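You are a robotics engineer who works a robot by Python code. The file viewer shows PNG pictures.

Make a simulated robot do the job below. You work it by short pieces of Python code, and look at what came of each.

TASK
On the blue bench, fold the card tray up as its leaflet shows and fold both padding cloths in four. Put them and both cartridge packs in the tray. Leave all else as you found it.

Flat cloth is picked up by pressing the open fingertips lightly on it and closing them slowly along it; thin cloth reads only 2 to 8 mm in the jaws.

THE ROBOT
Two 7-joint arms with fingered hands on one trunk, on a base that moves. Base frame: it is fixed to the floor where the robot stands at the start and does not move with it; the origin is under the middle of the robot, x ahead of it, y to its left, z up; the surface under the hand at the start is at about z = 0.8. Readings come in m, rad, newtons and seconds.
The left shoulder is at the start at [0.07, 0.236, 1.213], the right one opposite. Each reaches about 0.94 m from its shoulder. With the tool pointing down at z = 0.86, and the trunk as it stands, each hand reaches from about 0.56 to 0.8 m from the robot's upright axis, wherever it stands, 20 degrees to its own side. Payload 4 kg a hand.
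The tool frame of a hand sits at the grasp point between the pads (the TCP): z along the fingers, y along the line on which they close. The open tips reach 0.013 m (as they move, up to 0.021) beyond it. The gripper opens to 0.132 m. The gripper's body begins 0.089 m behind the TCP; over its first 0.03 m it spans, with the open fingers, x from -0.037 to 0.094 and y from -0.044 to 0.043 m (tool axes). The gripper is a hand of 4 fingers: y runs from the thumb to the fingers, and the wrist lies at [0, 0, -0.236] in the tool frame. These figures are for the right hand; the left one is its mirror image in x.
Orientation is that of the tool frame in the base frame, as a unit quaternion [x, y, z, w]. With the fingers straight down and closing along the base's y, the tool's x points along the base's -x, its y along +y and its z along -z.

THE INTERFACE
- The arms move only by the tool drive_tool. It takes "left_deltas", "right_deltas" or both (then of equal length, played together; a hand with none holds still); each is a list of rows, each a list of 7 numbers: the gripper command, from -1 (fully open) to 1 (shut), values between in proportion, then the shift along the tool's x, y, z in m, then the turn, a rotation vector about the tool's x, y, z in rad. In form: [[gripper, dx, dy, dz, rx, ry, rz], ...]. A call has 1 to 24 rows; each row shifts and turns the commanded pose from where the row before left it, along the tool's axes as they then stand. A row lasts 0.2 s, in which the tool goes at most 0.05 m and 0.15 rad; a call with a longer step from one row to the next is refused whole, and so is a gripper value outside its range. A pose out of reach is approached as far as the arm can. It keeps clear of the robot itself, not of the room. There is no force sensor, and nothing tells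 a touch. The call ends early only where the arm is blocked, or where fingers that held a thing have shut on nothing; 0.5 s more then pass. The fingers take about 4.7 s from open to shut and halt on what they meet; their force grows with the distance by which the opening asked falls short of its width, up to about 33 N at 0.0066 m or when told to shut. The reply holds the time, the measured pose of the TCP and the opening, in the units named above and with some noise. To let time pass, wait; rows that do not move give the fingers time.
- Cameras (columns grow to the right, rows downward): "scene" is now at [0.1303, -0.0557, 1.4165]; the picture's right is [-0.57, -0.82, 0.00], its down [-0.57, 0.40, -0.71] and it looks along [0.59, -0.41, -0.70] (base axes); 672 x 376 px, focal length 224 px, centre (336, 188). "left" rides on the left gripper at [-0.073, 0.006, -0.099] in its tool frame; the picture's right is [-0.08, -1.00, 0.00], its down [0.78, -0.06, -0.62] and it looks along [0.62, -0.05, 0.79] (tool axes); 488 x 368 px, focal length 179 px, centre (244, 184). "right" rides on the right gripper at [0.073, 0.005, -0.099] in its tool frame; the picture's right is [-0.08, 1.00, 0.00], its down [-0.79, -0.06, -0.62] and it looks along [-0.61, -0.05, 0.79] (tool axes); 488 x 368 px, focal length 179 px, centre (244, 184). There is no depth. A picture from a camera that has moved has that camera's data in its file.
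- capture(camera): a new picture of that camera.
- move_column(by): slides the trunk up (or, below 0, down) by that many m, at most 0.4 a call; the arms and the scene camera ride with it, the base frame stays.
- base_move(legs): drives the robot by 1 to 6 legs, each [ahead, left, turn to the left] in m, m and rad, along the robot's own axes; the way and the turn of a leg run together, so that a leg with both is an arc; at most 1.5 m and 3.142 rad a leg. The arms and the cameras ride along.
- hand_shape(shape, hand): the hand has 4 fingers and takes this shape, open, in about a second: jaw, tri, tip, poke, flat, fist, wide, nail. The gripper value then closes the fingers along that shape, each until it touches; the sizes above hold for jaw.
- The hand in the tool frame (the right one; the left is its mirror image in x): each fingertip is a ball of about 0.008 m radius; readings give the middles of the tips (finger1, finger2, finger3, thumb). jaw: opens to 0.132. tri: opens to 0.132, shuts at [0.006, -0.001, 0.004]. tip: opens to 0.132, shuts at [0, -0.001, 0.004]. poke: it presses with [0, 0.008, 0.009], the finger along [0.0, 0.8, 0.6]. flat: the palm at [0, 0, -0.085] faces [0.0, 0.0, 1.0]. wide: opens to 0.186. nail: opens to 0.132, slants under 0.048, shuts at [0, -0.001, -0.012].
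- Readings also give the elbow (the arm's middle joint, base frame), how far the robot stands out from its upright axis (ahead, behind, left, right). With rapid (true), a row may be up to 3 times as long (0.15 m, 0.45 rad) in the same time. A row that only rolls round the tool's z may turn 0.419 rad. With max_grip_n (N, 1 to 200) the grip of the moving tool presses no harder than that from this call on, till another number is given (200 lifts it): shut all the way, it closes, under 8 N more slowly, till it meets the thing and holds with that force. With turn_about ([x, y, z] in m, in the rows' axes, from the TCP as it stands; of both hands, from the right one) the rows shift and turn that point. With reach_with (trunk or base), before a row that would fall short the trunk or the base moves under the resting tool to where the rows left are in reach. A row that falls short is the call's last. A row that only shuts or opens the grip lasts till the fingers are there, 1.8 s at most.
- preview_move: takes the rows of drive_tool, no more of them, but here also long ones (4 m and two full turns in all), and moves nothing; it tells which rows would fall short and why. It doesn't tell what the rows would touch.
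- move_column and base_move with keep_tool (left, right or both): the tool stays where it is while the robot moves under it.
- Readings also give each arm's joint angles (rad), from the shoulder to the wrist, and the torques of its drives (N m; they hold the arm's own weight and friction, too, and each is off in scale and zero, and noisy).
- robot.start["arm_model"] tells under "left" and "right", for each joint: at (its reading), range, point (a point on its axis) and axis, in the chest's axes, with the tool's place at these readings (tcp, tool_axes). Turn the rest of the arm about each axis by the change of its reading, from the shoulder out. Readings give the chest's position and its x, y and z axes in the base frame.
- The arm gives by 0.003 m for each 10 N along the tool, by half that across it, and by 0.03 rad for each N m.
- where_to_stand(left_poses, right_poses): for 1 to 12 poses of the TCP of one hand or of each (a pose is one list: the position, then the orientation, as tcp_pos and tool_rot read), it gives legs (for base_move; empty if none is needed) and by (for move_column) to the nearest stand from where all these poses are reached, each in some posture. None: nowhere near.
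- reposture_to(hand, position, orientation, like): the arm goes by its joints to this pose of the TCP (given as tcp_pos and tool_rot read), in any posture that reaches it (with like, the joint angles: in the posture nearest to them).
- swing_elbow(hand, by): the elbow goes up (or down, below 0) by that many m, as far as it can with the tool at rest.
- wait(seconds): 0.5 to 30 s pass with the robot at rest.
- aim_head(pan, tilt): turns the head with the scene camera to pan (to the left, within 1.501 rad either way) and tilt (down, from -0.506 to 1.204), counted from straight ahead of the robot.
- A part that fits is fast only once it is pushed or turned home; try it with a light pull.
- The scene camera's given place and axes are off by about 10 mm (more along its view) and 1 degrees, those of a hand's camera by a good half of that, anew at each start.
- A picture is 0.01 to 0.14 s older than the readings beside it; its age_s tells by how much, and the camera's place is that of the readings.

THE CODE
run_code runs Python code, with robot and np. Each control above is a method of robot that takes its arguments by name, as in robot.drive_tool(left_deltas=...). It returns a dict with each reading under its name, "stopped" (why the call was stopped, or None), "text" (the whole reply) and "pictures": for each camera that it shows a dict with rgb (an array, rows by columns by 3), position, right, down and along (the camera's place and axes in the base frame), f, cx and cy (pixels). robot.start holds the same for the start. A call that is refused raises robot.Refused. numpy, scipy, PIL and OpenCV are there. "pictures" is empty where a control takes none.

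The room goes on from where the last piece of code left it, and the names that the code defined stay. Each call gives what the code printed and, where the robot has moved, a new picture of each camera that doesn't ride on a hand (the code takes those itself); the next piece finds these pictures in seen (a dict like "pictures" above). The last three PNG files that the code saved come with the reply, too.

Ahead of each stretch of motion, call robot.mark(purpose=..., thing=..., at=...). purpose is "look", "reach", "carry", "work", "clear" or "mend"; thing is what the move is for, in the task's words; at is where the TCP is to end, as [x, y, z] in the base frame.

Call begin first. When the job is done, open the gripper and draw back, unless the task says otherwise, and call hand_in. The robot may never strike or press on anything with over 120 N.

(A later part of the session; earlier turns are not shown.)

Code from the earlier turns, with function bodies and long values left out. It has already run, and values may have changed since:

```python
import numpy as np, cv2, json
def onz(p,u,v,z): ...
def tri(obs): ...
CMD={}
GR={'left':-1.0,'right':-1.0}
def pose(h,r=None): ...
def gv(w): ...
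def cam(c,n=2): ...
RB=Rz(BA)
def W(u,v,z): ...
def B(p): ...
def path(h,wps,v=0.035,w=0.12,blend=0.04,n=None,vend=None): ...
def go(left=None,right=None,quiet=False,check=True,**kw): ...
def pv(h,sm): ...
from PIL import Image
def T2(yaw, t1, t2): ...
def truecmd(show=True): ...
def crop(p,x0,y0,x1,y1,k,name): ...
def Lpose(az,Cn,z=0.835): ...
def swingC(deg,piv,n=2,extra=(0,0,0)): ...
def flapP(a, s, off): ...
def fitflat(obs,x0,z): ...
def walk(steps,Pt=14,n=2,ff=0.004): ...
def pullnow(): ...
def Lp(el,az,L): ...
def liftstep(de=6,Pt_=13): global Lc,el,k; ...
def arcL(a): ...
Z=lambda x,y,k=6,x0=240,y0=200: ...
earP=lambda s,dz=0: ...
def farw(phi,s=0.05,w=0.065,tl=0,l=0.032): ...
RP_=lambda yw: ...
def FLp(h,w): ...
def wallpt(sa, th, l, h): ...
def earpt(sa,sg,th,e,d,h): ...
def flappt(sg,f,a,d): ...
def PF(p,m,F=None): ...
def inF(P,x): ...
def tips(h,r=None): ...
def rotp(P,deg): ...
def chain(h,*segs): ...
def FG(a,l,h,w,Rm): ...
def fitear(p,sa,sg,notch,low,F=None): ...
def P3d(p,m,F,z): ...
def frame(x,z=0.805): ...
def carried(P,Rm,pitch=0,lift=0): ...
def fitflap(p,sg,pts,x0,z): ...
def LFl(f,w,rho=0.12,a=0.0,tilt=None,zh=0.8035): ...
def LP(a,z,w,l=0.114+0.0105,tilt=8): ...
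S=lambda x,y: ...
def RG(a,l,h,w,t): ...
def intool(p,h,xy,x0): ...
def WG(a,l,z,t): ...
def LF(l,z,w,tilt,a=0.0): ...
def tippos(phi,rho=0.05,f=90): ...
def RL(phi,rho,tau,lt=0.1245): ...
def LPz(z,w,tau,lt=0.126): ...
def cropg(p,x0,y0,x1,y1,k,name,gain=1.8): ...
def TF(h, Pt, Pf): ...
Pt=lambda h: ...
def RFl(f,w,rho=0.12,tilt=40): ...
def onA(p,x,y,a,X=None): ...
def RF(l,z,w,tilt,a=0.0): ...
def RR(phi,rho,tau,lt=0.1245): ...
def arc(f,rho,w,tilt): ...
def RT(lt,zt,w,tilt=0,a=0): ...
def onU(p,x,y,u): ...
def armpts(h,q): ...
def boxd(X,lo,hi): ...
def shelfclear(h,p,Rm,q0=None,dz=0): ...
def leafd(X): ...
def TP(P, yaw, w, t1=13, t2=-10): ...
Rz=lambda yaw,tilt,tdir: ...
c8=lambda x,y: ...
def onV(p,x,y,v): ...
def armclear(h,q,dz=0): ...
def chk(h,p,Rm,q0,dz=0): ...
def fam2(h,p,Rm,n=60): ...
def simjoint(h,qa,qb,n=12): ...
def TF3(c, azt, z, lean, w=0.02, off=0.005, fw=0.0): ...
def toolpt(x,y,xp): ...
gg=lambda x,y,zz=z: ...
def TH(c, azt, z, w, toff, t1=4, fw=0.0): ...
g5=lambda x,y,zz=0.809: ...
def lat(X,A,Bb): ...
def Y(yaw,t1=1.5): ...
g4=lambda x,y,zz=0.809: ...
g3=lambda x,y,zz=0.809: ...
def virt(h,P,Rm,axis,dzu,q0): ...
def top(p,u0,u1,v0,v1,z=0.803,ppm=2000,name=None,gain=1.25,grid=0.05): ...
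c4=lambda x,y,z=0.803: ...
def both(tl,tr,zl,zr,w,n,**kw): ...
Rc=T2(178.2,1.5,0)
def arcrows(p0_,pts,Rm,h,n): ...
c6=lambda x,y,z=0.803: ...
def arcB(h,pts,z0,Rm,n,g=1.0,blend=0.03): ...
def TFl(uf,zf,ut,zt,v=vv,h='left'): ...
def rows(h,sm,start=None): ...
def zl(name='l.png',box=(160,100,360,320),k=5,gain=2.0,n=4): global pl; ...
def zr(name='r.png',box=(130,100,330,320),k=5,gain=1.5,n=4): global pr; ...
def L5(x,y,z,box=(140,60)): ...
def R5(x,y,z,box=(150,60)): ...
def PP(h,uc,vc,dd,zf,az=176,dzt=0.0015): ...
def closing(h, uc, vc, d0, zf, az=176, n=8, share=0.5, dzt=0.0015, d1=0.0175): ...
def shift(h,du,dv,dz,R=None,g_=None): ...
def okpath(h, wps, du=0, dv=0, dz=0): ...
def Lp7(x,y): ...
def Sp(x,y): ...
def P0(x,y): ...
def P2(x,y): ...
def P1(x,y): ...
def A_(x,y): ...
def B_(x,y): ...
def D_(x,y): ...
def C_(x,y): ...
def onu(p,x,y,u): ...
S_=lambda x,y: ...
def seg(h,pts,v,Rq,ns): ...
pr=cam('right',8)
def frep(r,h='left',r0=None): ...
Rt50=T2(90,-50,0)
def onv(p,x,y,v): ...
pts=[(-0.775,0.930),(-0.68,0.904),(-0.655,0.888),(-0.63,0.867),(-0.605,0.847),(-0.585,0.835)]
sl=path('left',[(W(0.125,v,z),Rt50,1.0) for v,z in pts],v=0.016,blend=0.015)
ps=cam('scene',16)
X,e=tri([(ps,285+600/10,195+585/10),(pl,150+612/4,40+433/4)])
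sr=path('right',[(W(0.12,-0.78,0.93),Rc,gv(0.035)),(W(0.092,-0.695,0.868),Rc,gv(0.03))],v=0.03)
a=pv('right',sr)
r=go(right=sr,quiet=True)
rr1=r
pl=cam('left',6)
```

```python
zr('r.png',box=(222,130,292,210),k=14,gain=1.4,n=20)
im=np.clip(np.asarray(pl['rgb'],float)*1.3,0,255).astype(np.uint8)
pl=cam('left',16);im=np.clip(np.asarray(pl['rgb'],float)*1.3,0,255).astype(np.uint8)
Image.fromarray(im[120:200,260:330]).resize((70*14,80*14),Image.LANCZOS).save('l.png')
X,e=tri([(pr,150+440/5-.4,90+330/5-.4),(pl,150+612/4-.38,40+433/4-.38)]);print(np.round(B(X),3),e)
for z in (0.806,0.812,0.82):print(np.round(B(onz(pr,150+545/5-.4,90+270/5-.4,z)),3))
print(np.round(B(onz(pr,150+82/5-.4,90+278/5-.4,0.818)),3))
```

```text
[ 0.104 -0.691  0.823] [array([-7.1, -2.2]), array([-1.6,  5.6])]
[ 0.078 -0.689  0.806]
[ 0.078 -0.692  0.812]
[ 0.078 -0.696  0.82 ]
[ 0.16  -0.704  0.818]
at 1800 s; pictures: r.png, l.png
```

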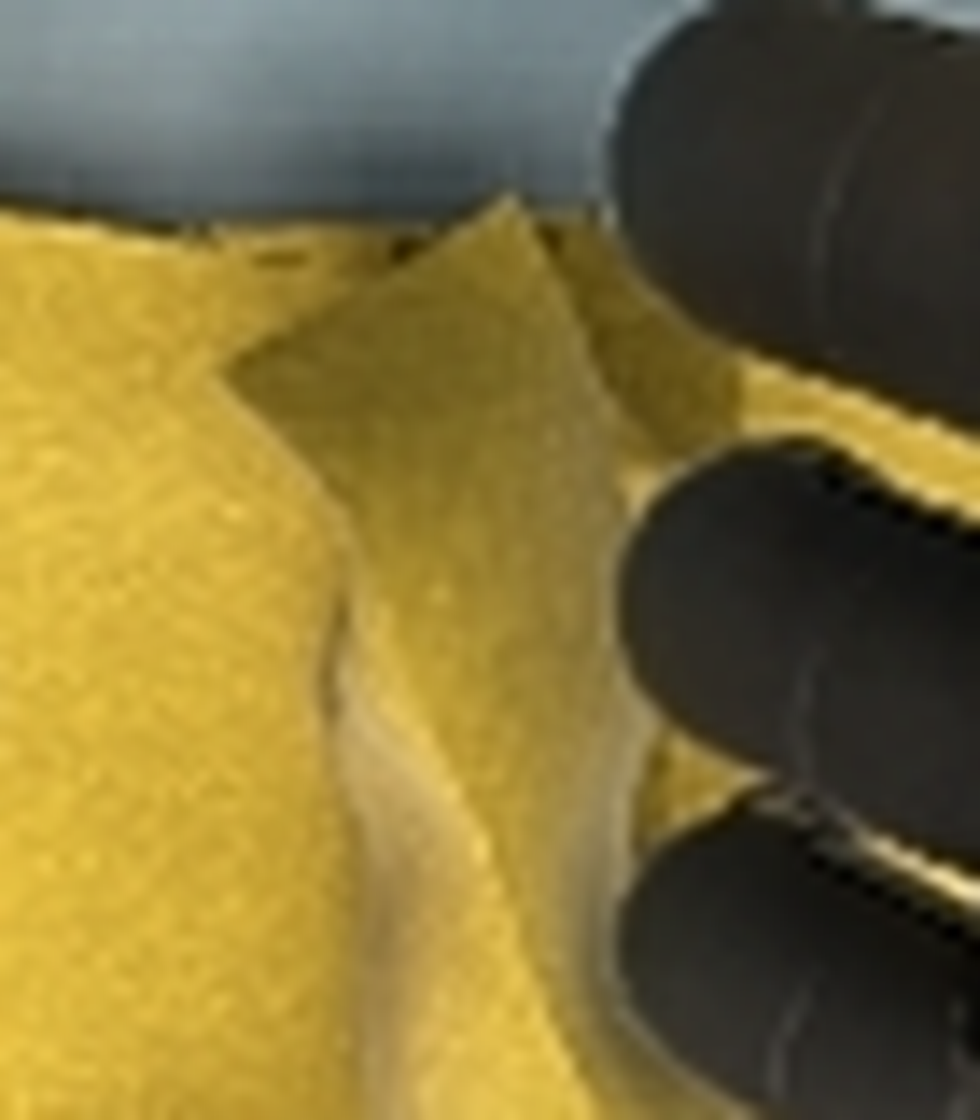

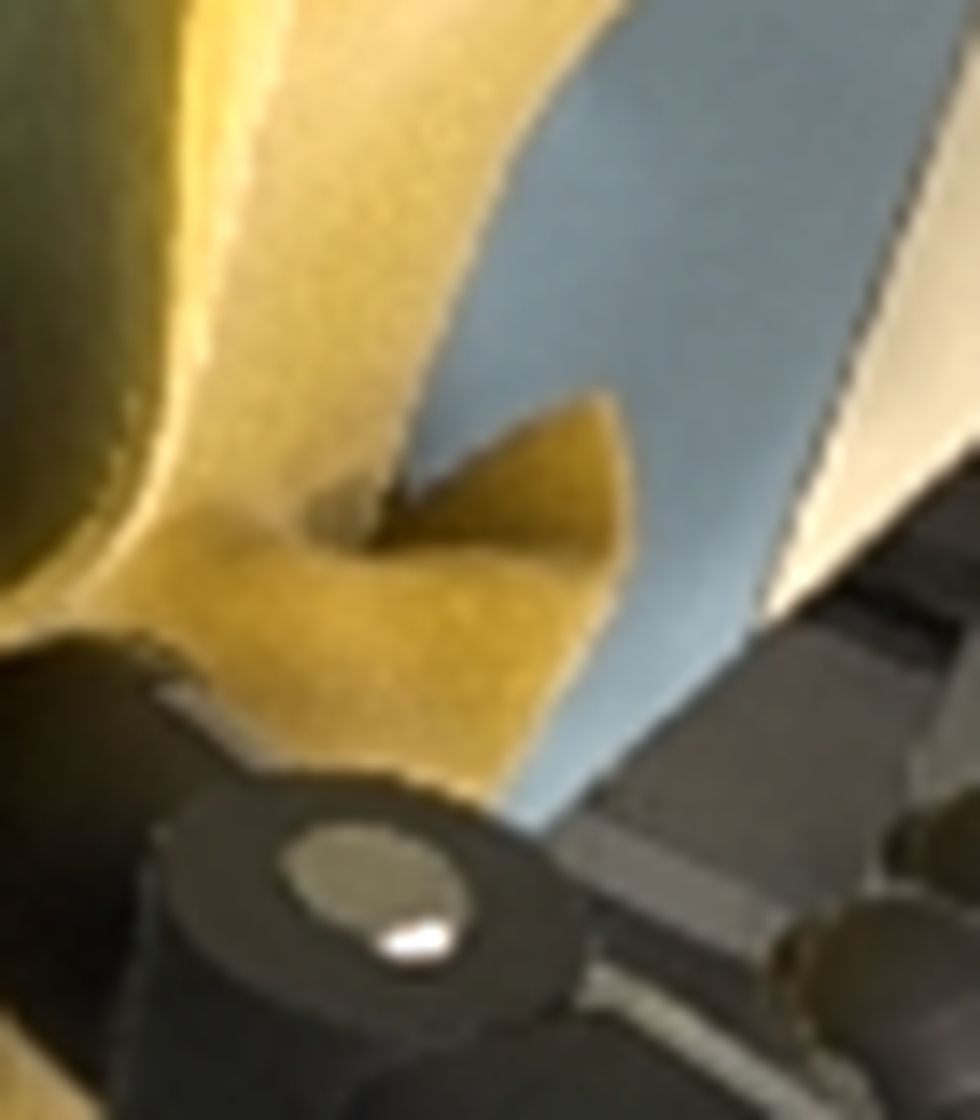

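```python
uc,vc=0.1075,-0.661
wp=[PP('right',uc,vc,0.043,z,az=180,dzt=0.002) for z in (0.845,0.82)]
sr=path('right',wp,v=0.012,blend=0.01)+[PP('right',uc,vc,0.043,z,az=180,dzt=0.002) for z in (0.816,0.8135)]
a=pv('right',sr);print(len(sr),a[:250]);assert a.startswith('every')
r=go(right=sr,quiet=True);frep(r,'right',rr1)
zr('r.png',box=(150,90,370,290),k=5,gain=1.6,n=8)
```

```text
10 every row is in reach
right F [-0.3 -0.1  0.1] err [ 0.5 -0.2  0.5] tips z [0.8144, 0.8143, 0.8143, 0.8124] loc dz [ 0.4 -0.7 -0.6 -0.7] w 0.026
at 1803 s; pictures: scene, r.png
```

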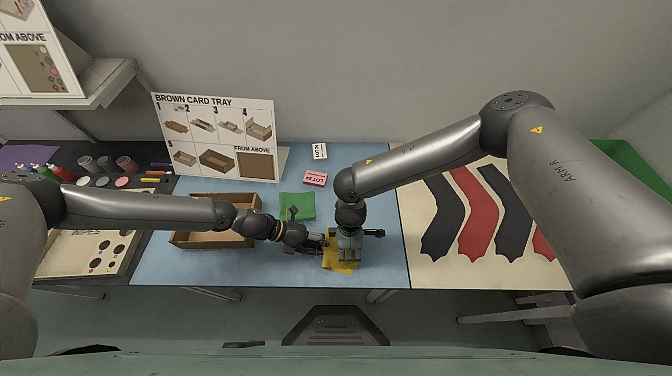

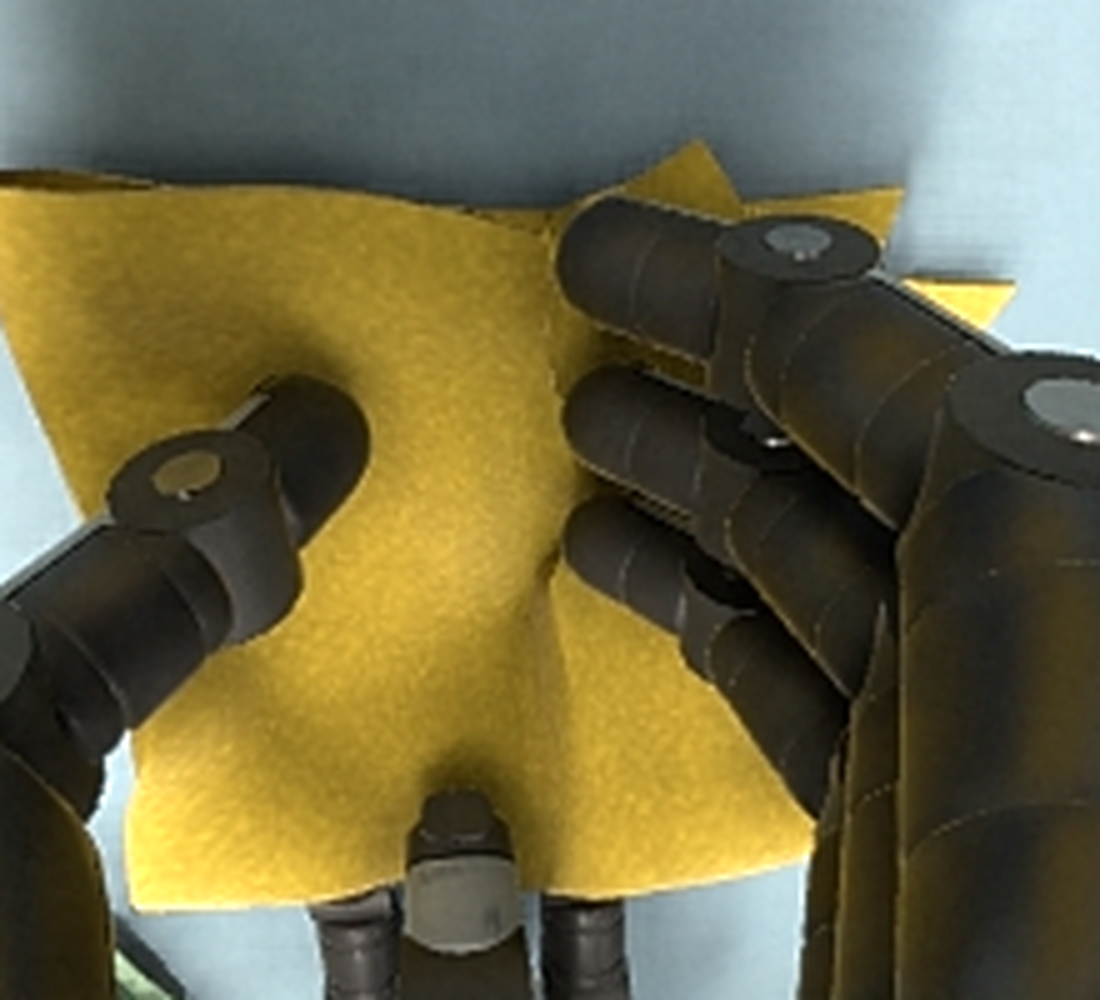

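```python
ut=0.129
def SP(dd,zf,zt): return TF('right',W(ut,vc,zt),W(ut-dd,vc,zf))
sr=[SP(0.043,0.8115,0.8088)]+[SP(dd,0.8112,0.8085) for dd in (0.047,0.052,0.057,0.062)]
a=pv('right',sr);print(a[:100]);assert a.startswith('every')
r=go(right=sr,quiet=True);frep(r,'right',rr1)
zr('r.png',box=(150,90,390,290),k=5,gain=1.6,n=8)
```

```text
every row is in reach
right F [-0.1  0.5  1.1] err [ 0.6 -0.2  1.4] tips z [0.8122, 0.8131, 0.813, 0.8109] loc dz [ 0.9 -1.1 -0.7 -1.2] w 0.0484
at 1804 s; pictures: scene, r.png
```

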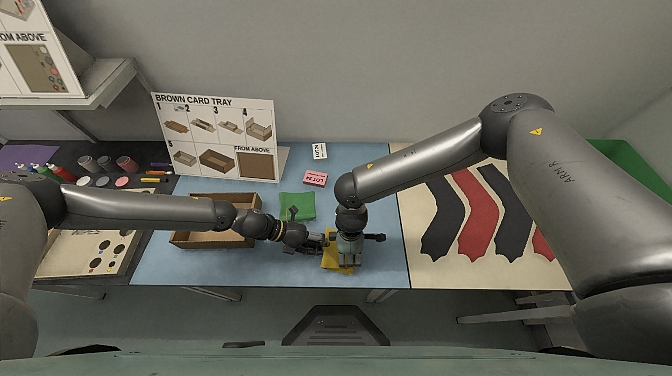

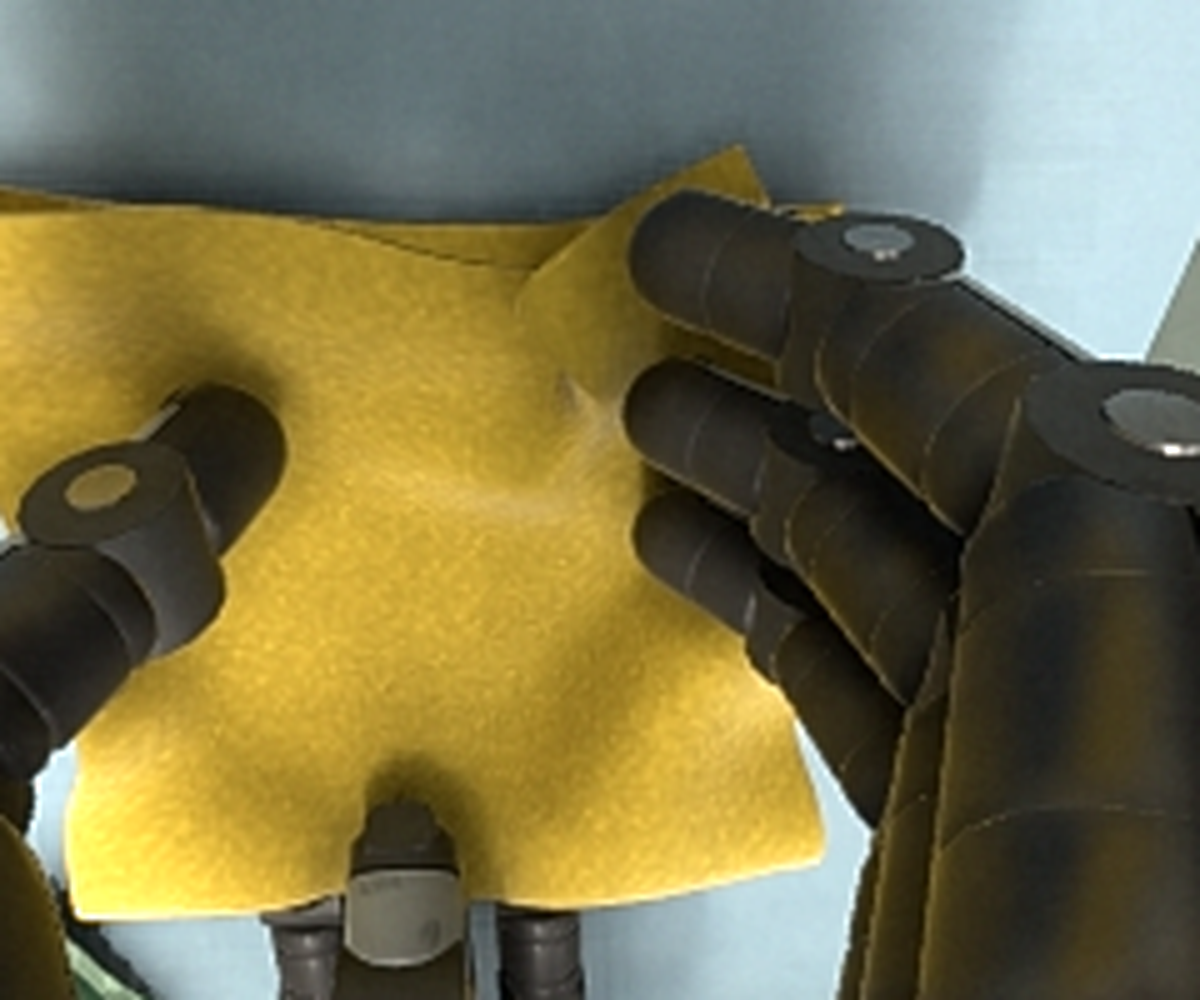

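```python
sr=[SP(dd,0.8106,0.8085) for dd in (0.066,0.070,0.074,0.078)]
a=pv('right',sr);print(a[:100]);assert a.startswith('every')
r=go(right=sr,quiet=True);frep(r,'right',rr1)
zr('l.png',box=(150,90,390,290),k=5,gain=1.6,n=8)
robot.mark(purpose='clear',thing='yellow padding cloth',at=W(0.10,-0.72,0.90).tolist())
p,Rm=CMD['right'];g_=GR['right']
sr=[(p+np.array([0,0,0.006]),Rm,g_)]+[(p+RB@np.array([0.002*i,-0.007*i*i/4,0.006+0.014*i]),Rm,g_) for i in range(1,6)]
r=go(right=sr,quiet=True)
zr('r.png',box=(150,110,370,310),k=5,gain=1.4,n=8)
ps=cam('scene',8)
top(ps,0.02,0.22,-0.74,-0.54,z=0.81,ppm=5000,name='s.png',gain=1.4,grid=0.025);
```

```text
every row is in reach
right F [-0.4 -0.1  3.3] err [0.6 0.2 1.3] tips z [0.8114, 0.8123, 0.8127, 0.8108] loc dz [ 1.  -0.7 -0.9 -1.2] w 0.066
t 1806.6 stopped stopped in row 4 (right hand): the held thing left the tool; the commanded pose is now the measured one
left [ 0.259  -0.3892  0.8346] err mm [ 0.1  0.7 -0.4] rot [ 0.002 -0.006 -0.   ] w 0.0 q [ 1.17  0.81 -2.11  1.84 -0.15  0.12 -2.36] tau [10.37, 3.96, 3.29, 5.93, 1.03, 0.28, -0.02]
right [ 0.2137 -0.4678  0.8486] err mm [ -0.5  36.1 -41.5] rot [-0.  0.  0.] w 0.0567 q [ 1.49  0.23 -2.12  1.96 -1.05 -0.24  0.11] tau [17.25, 0.58, 6.8, 1.43, -0.36, 0.05, -0.04]
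Traceback (most recent call last):
  File "code616", line 8, in <module>
    r=go(right=sr,quiet=True)
RuntimeError: cut short: stopped in row 4 (right hand): the held thing left the tool; the commanded pose is now the measured one ["right joints allow a turn about the tool's z of: [2.967, -3.316]", 'stopped in row 4 (right hand): the held thing left the tool; the commanded pose is now the measured one']
at 1807 s; pictures: scene, l.png
```

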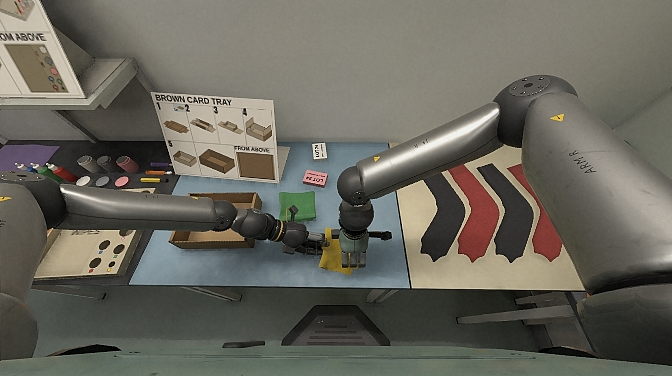

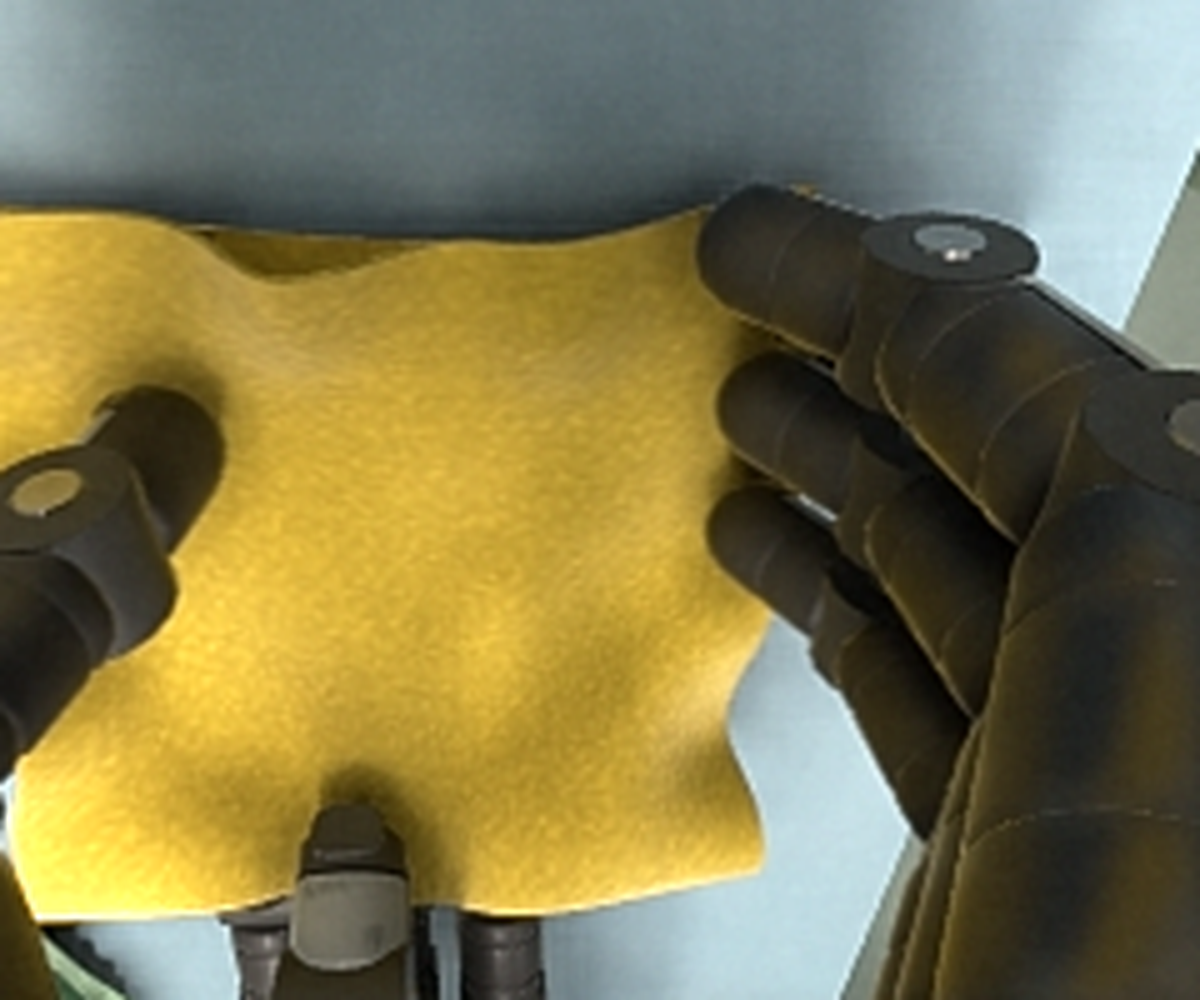

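```python
o=truecmd()
CMD['right']=(pose('right')[0],pose('right')[1])
o=truecmd();print(GR)
zr('r.png',box=(130,100,390,310),k=5,gain=1.4,n=8)
ps=cam('scene',8)
top(ps,0.02,0.22,-0.74,-0.54,z=0.81,ppm=5000,name='s.png',gain=1.4,grid=0.025);
zl('l.png',box=(150,40,488,300),k=4,gain=1.3,n=4)
```

```text
left true cmd [ 0.1251 -0.5847  0.8343] my cmd [ 0.125  -0.5843  0.8346] meas [ 0.125  -0.5843  0.8346]
right true cmd [ 0.0929 -0.669   0.8483] my cmd [ 0.093  -0.6692  0.8486] meas [ 0.093  -0.6692  0.8486]
left true cmd [ 0.1251 -0.5847  0.8343] my cmd [ 0.125  -0.5843  0.8346] meas [ 0.125  -0.5843  0.8346]
right true cmd [ 0.0929 -0.669   0.8483] my cmd [ 0.093  -0.6692  0.8486] meas [ 0.093  -0.6692  0.8486]
{'left': 1.0, 'right': 0.0829050892443578}
at 1807 s; pictures: scene, r.png, s.png, l.png
```

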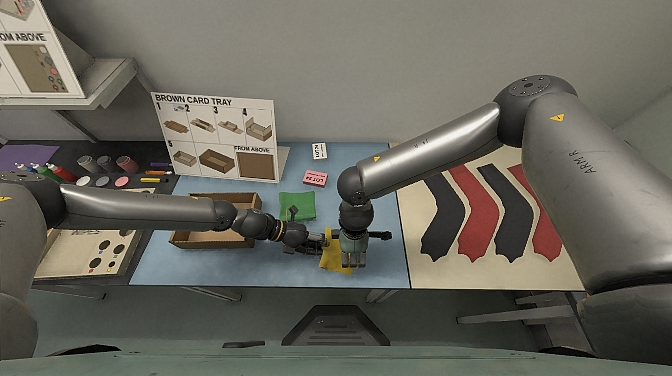

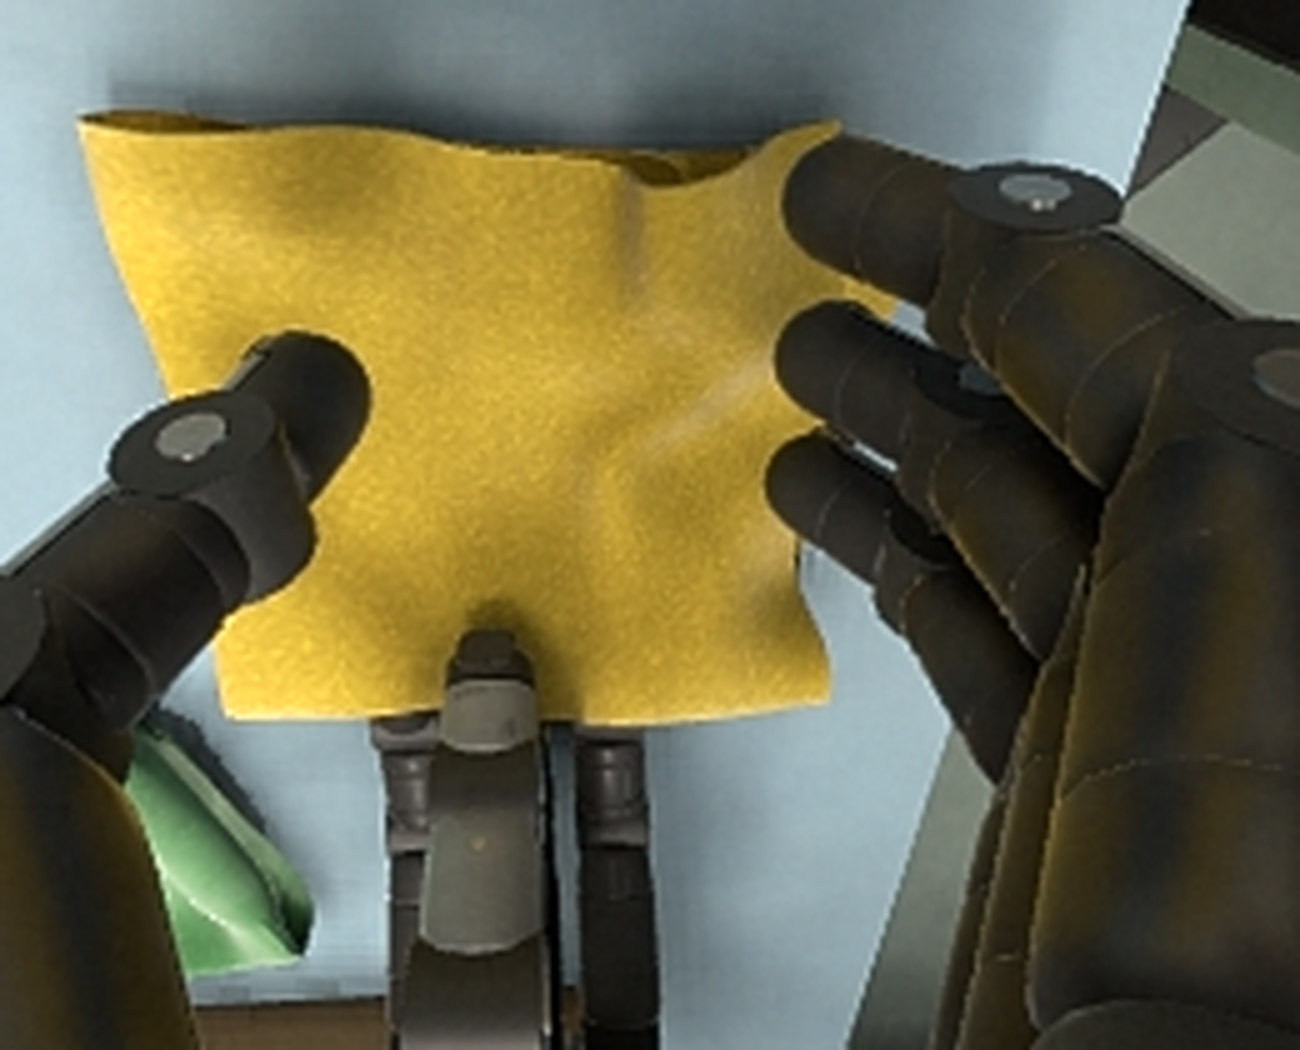

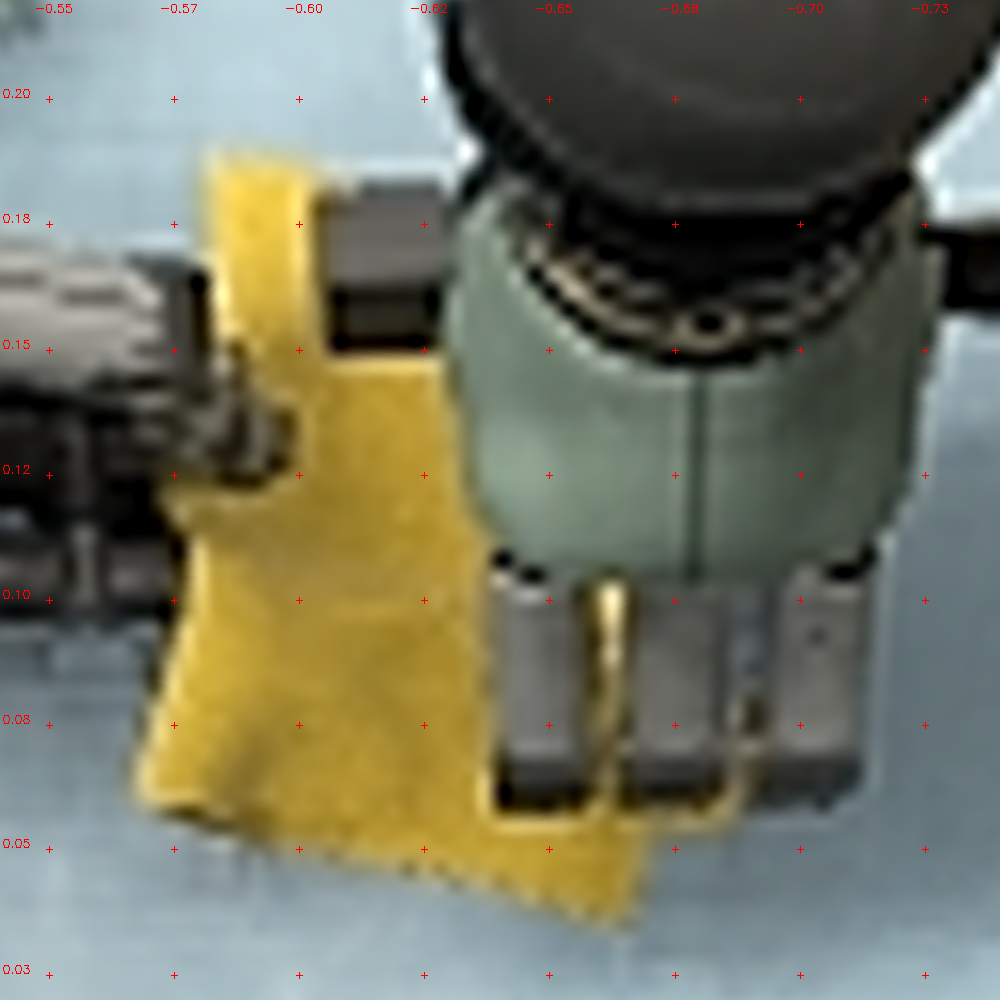

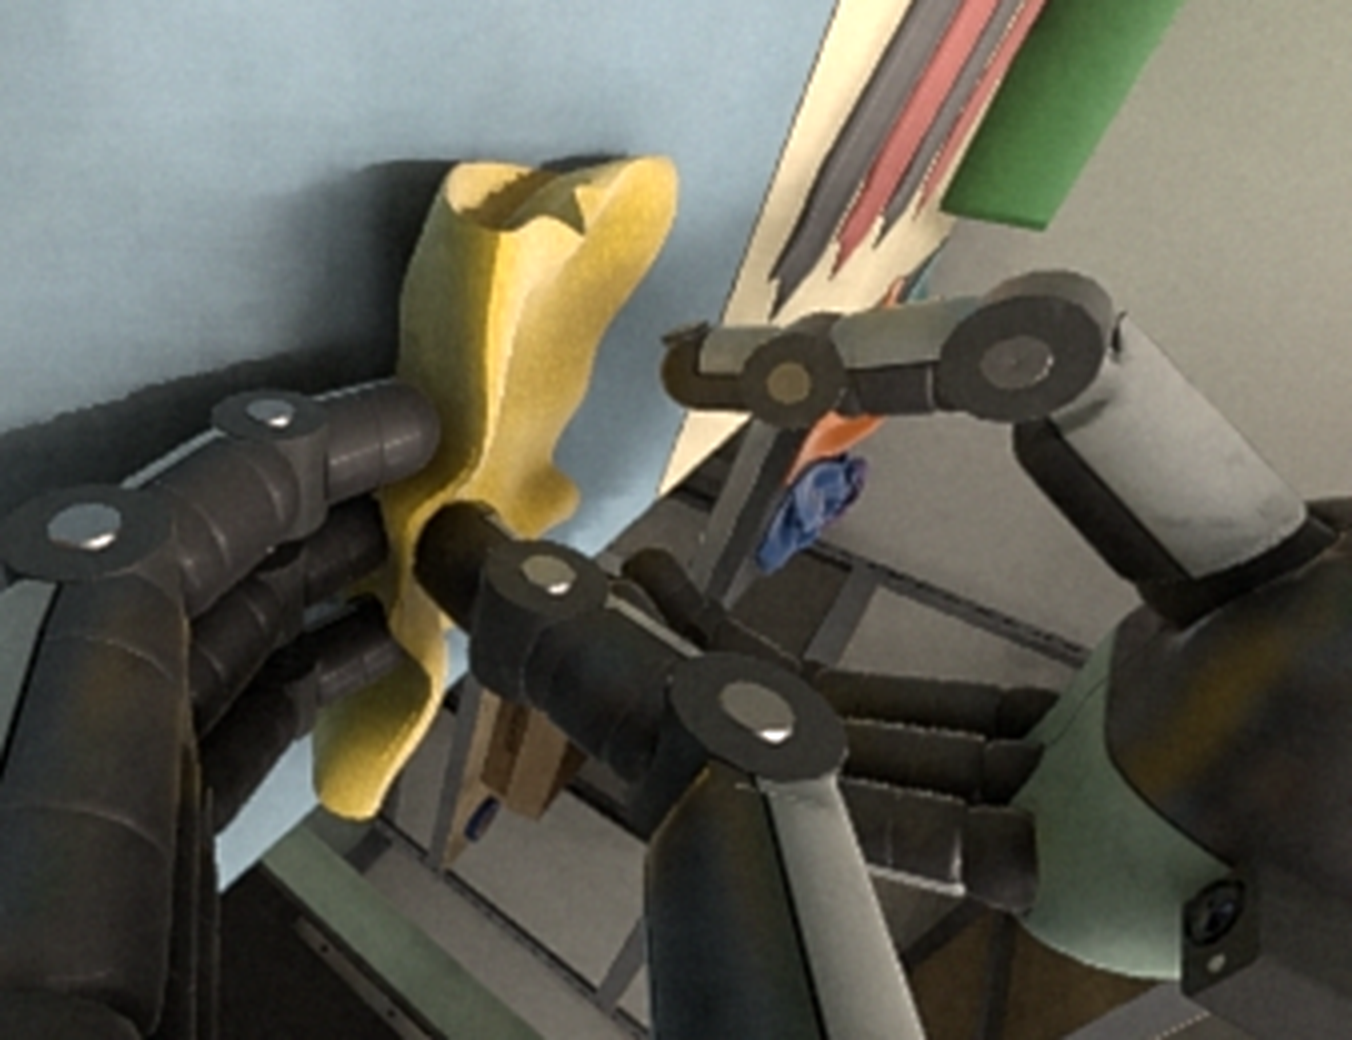

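```python
robot.mark(purpose='clear',thing='yellow padding cloth',at=W(0.125,-0.52,0.86).tolist())
p,Rm=CMD['left'];ey=Rm[:,1]
sl=[]
for i,w in enumerate((0.006,0.012,0.018,0.024)):
    sl.append((p-ey*(w/2)+RB@np.array([0,0.002*i,-0.0005*i]),Rm,gv(w)))
p2=sl[-1][0]
for dv,dz in ((0.012,0),(0.026,0.001),(0.04,0.005),(0.052,0.016)):
    sl.append((p2+RB@np.array([0,dv,dz]),Rm,gv(0.026)))
sr=path('right',[(W(0.11,-0.72,0.92),Rc,GR['right']),(W(0.16,-0.84,0.98),Rc,gv(0.05))],v=0.035,n=8)
a,b=pv('left',sl),pv('right',sr);print(a[:100],b[:100]);assert a.startswith('every') and b.startswith('every')
r=go(left=sl,right=sr,quiet=True);frep(r)
ps=cam('scene',10)
top(ps,0.02,0.22,-0.74,-0.54,z=0.81,ppm=5000,name='s.png',gain=1.4,grid=0.025);
zl('l.png',box=(150,40,488,300),k=4,gain=1.3,n=4)
zr('r.png',box=(200,150,370,300),k=7,gain=1.4,n=8)
```

```text
every row is in reach every row is in reach
left F [ 2.4 -1.9 -2.5] err [-0.1 -0.3 -0.3] tips z [0.8388, 0.839, 0.8385, 0.8734] loc dz [ 0.8 -0.9 -0.7  0.1] w 0.026
at 1809 s; pictures: scene, s.png, l.png, r.png
```

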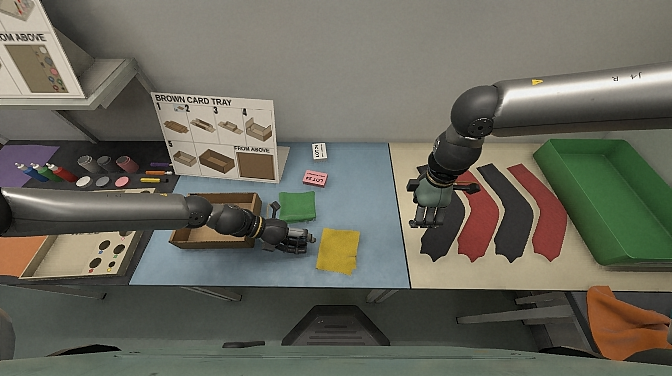

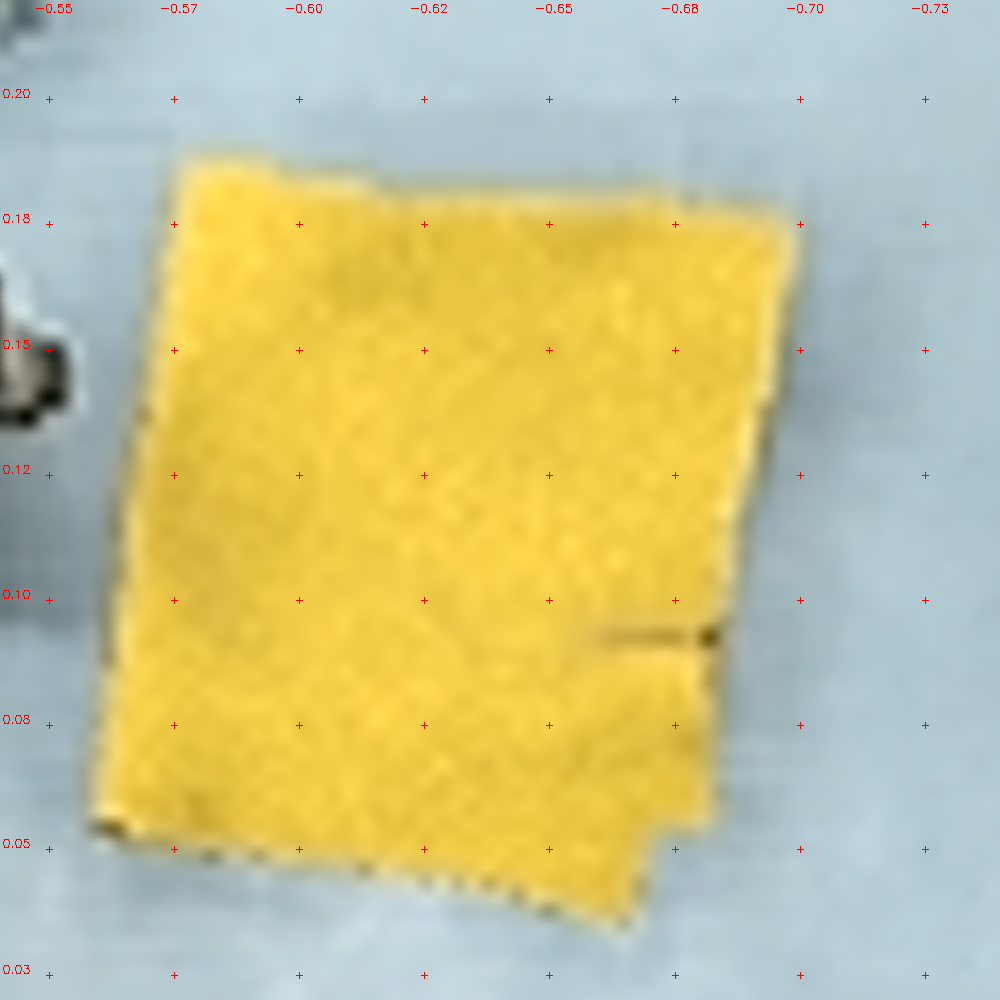

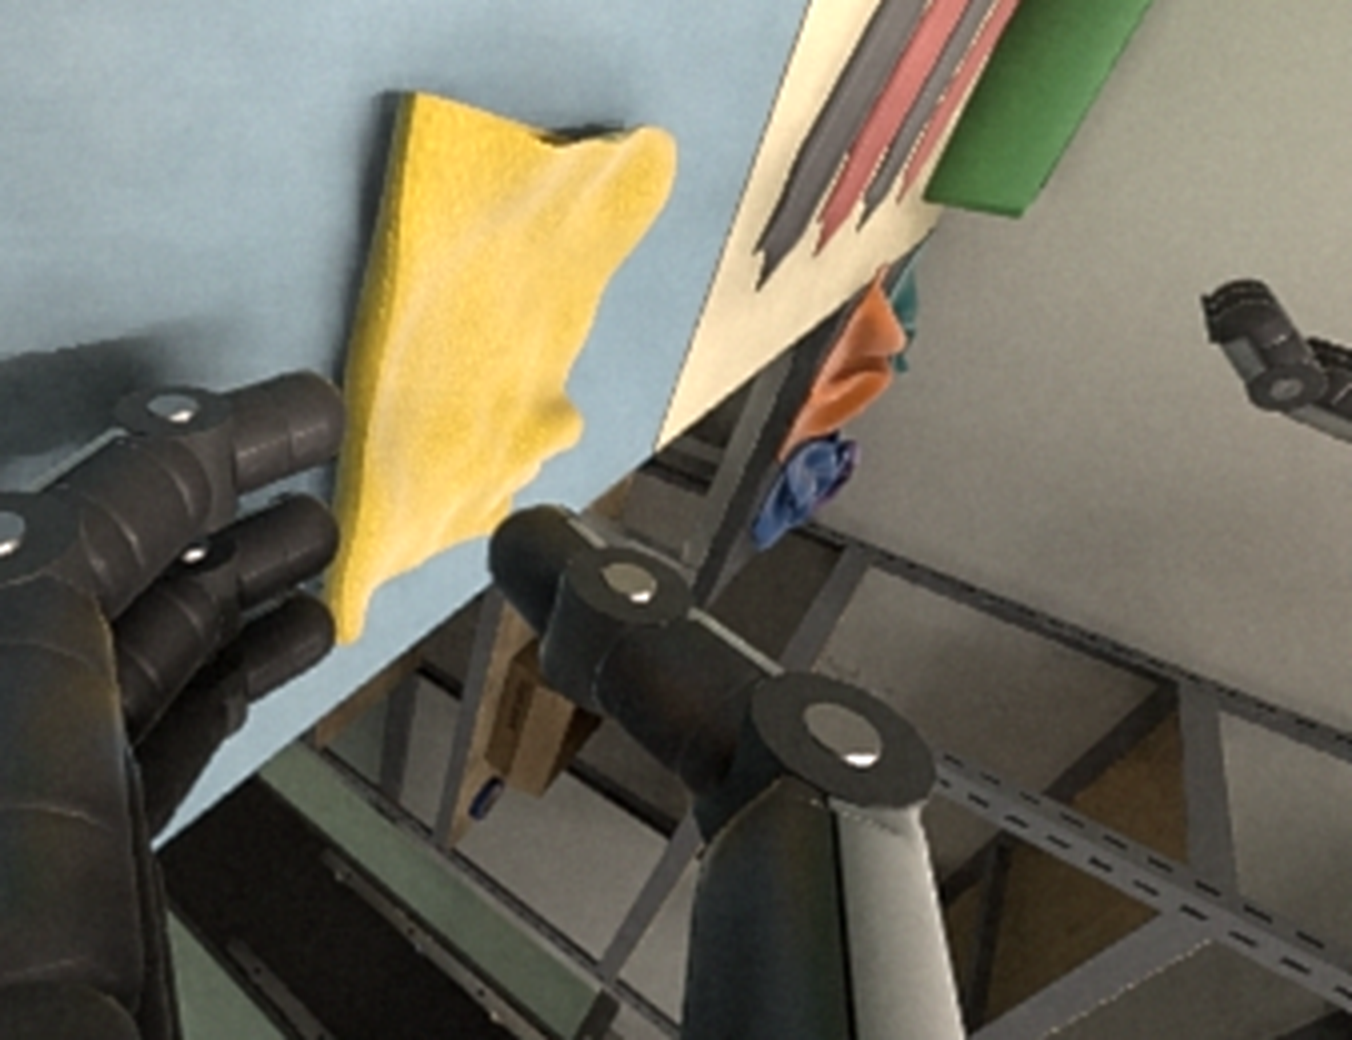

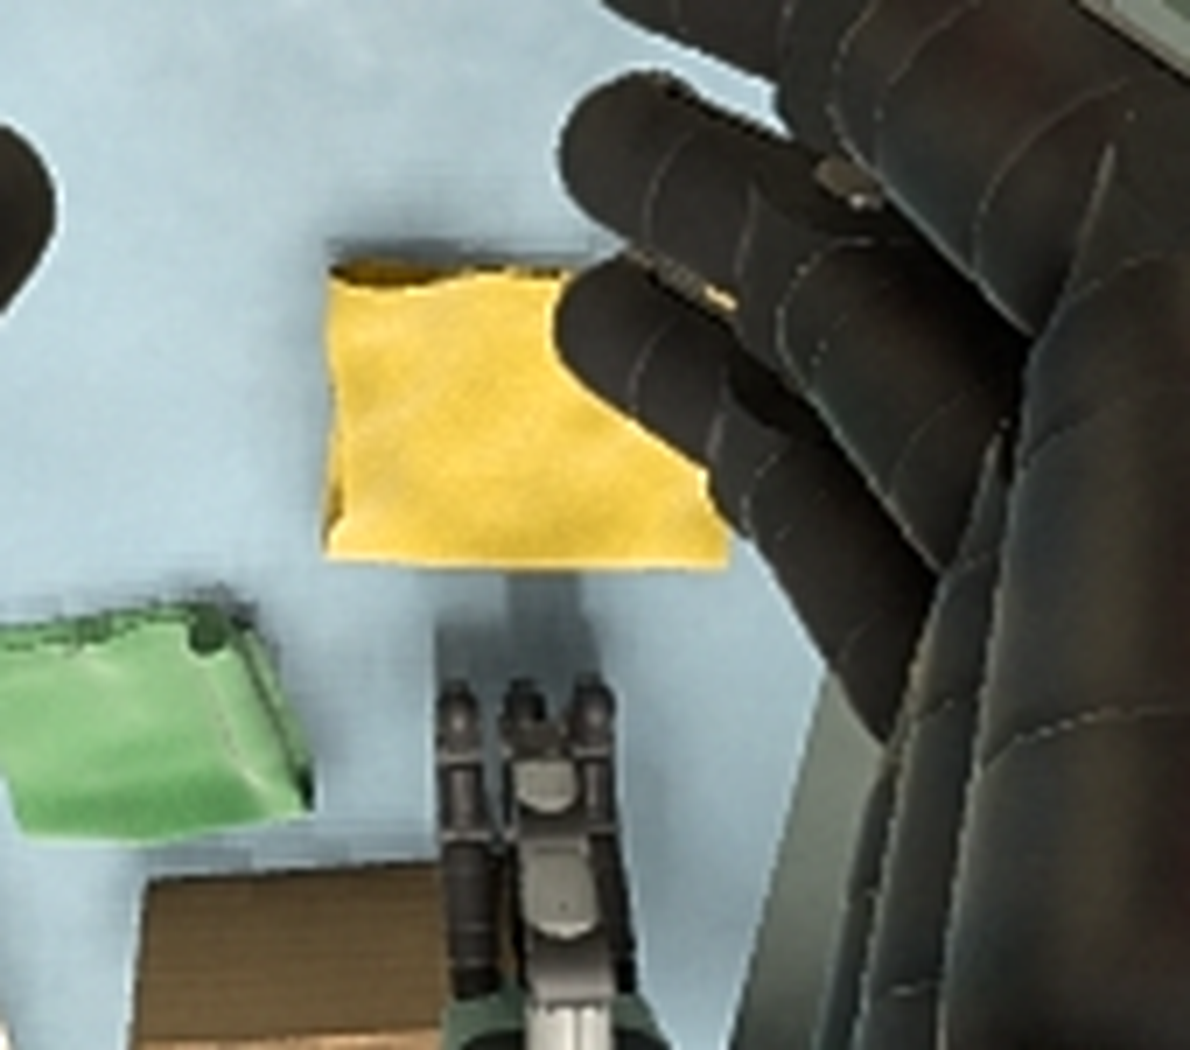

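```python
top(ps,0.17,0.37,-0.58,-0.36,z=0.812,ppm=5000,name='s.png',gain=1.6,grid=0.025);
top(ps,0.08,0.34,-0.40,-0.08,z=0.873,ppm=3500,name='r.png',gain=1.6,grid=0.025);
```

```text
at 1809 s; pictures: s.png, r.png
```

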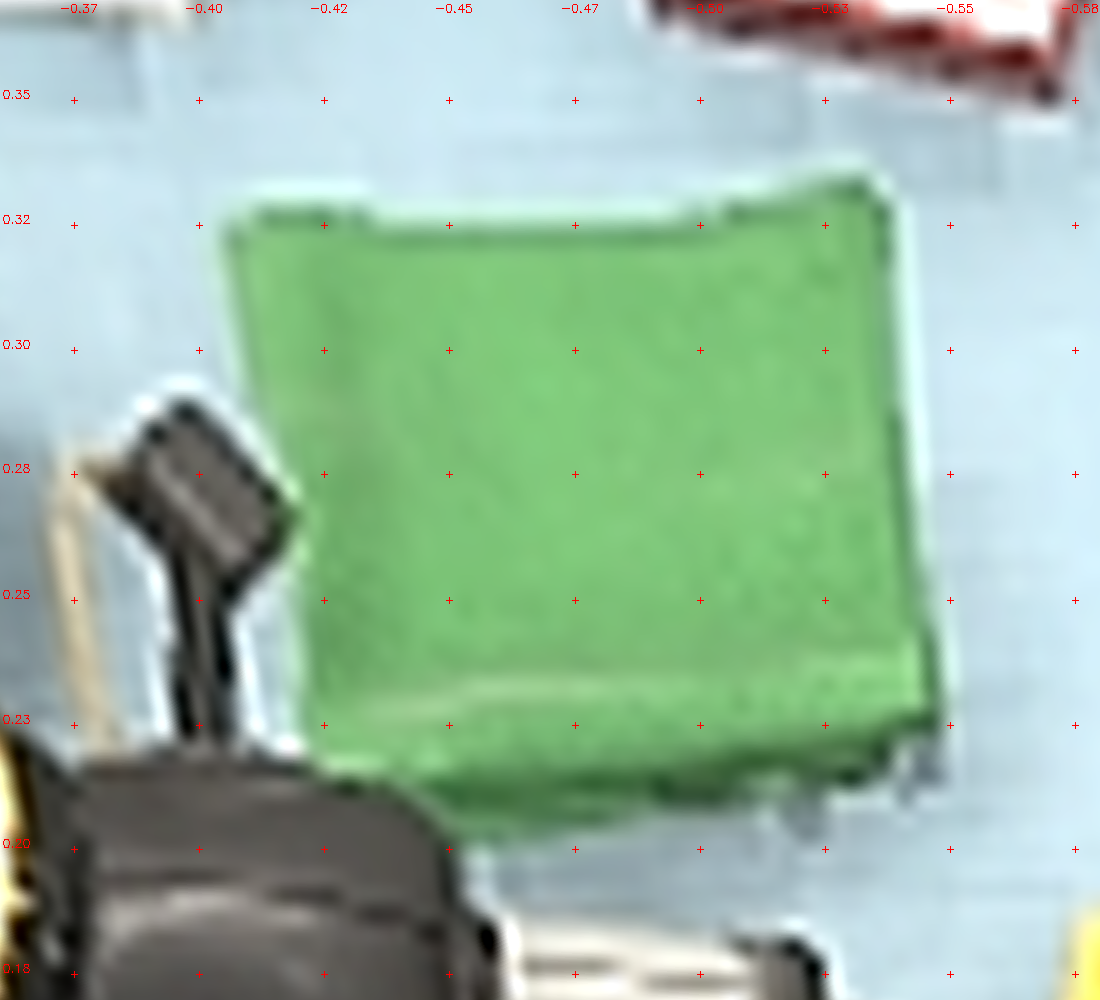

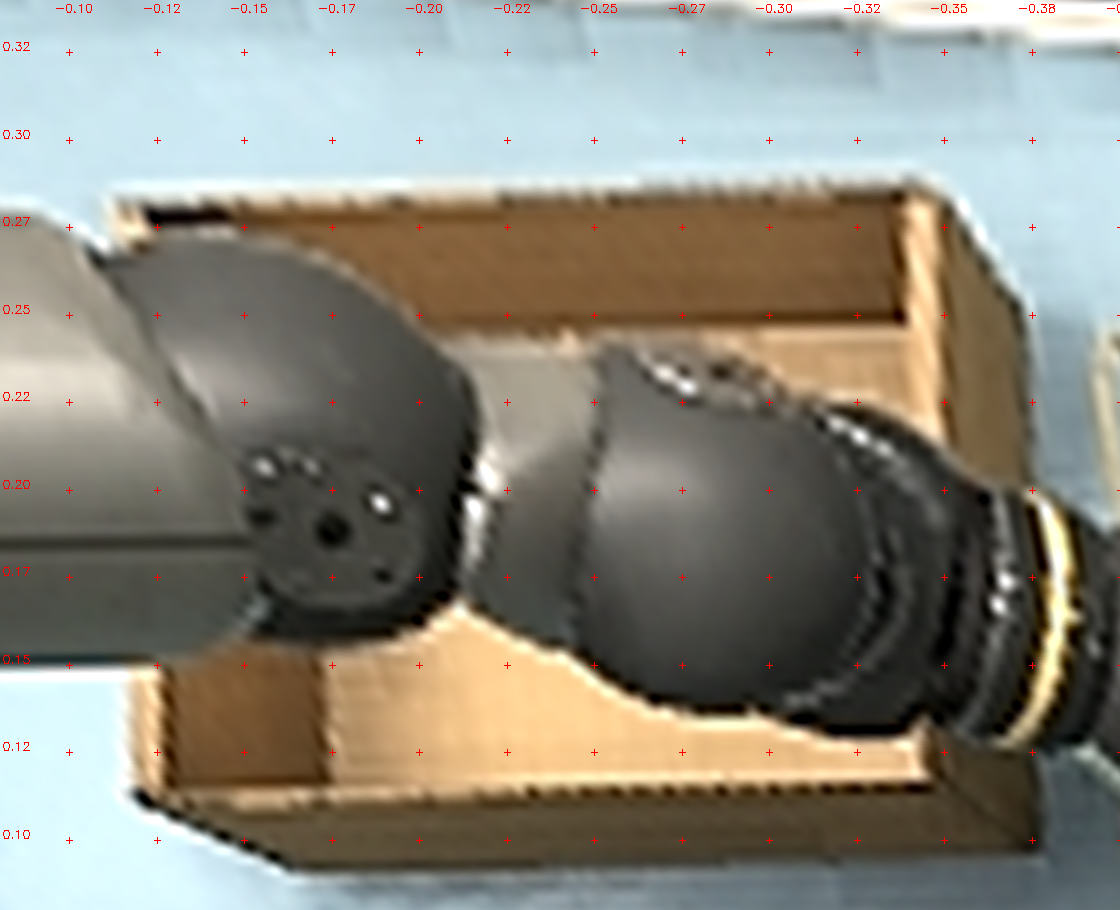

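```python
robot.mark(purpose='reach',thing='green padding cloth',at=W(0.265,-0.432,0.82).tolist())
p1,R1,g1=PP('left',0.265,-0.432,0.052,0.85,az=98,dzt=-0.003)
sl=path('left',[(W(0.19,-0.48,0.905),T2(94,-22,0),gv(0.032)),(p1+np.array([0,0,0.02]),T2(98,-5,0),g1),(p1,R1,g1)],v=0.025,w=0.11,blend=0.03)
a=pv('left',sl);print(len(sl),a[:100]);assert a.startswith('every')
r=go(left=sl,quiet=True);rl1=r
print([np.round(B(t),4) for t in tips('left')])
zl('l.png',box=(120,20,460,300),k=4,gain=1.3,n=6)
top(pl,0.17,0.37,-0.58,-0.36,z=0.81,ppm=5000,name='s.png',gain=1.4,grid=0.025);
```

```text
12 every row is in reach
[array([ 0.2853, -0.404 ,  0.8495]), array([ 0.2615, -0.4085,  0.8503]), array([ 0.2386, -0.4103,  0.8503]), array([ 0.2687, -0.4591,  0.8529])]
at 1812 s; pictures: scene, l.png, s.png
```

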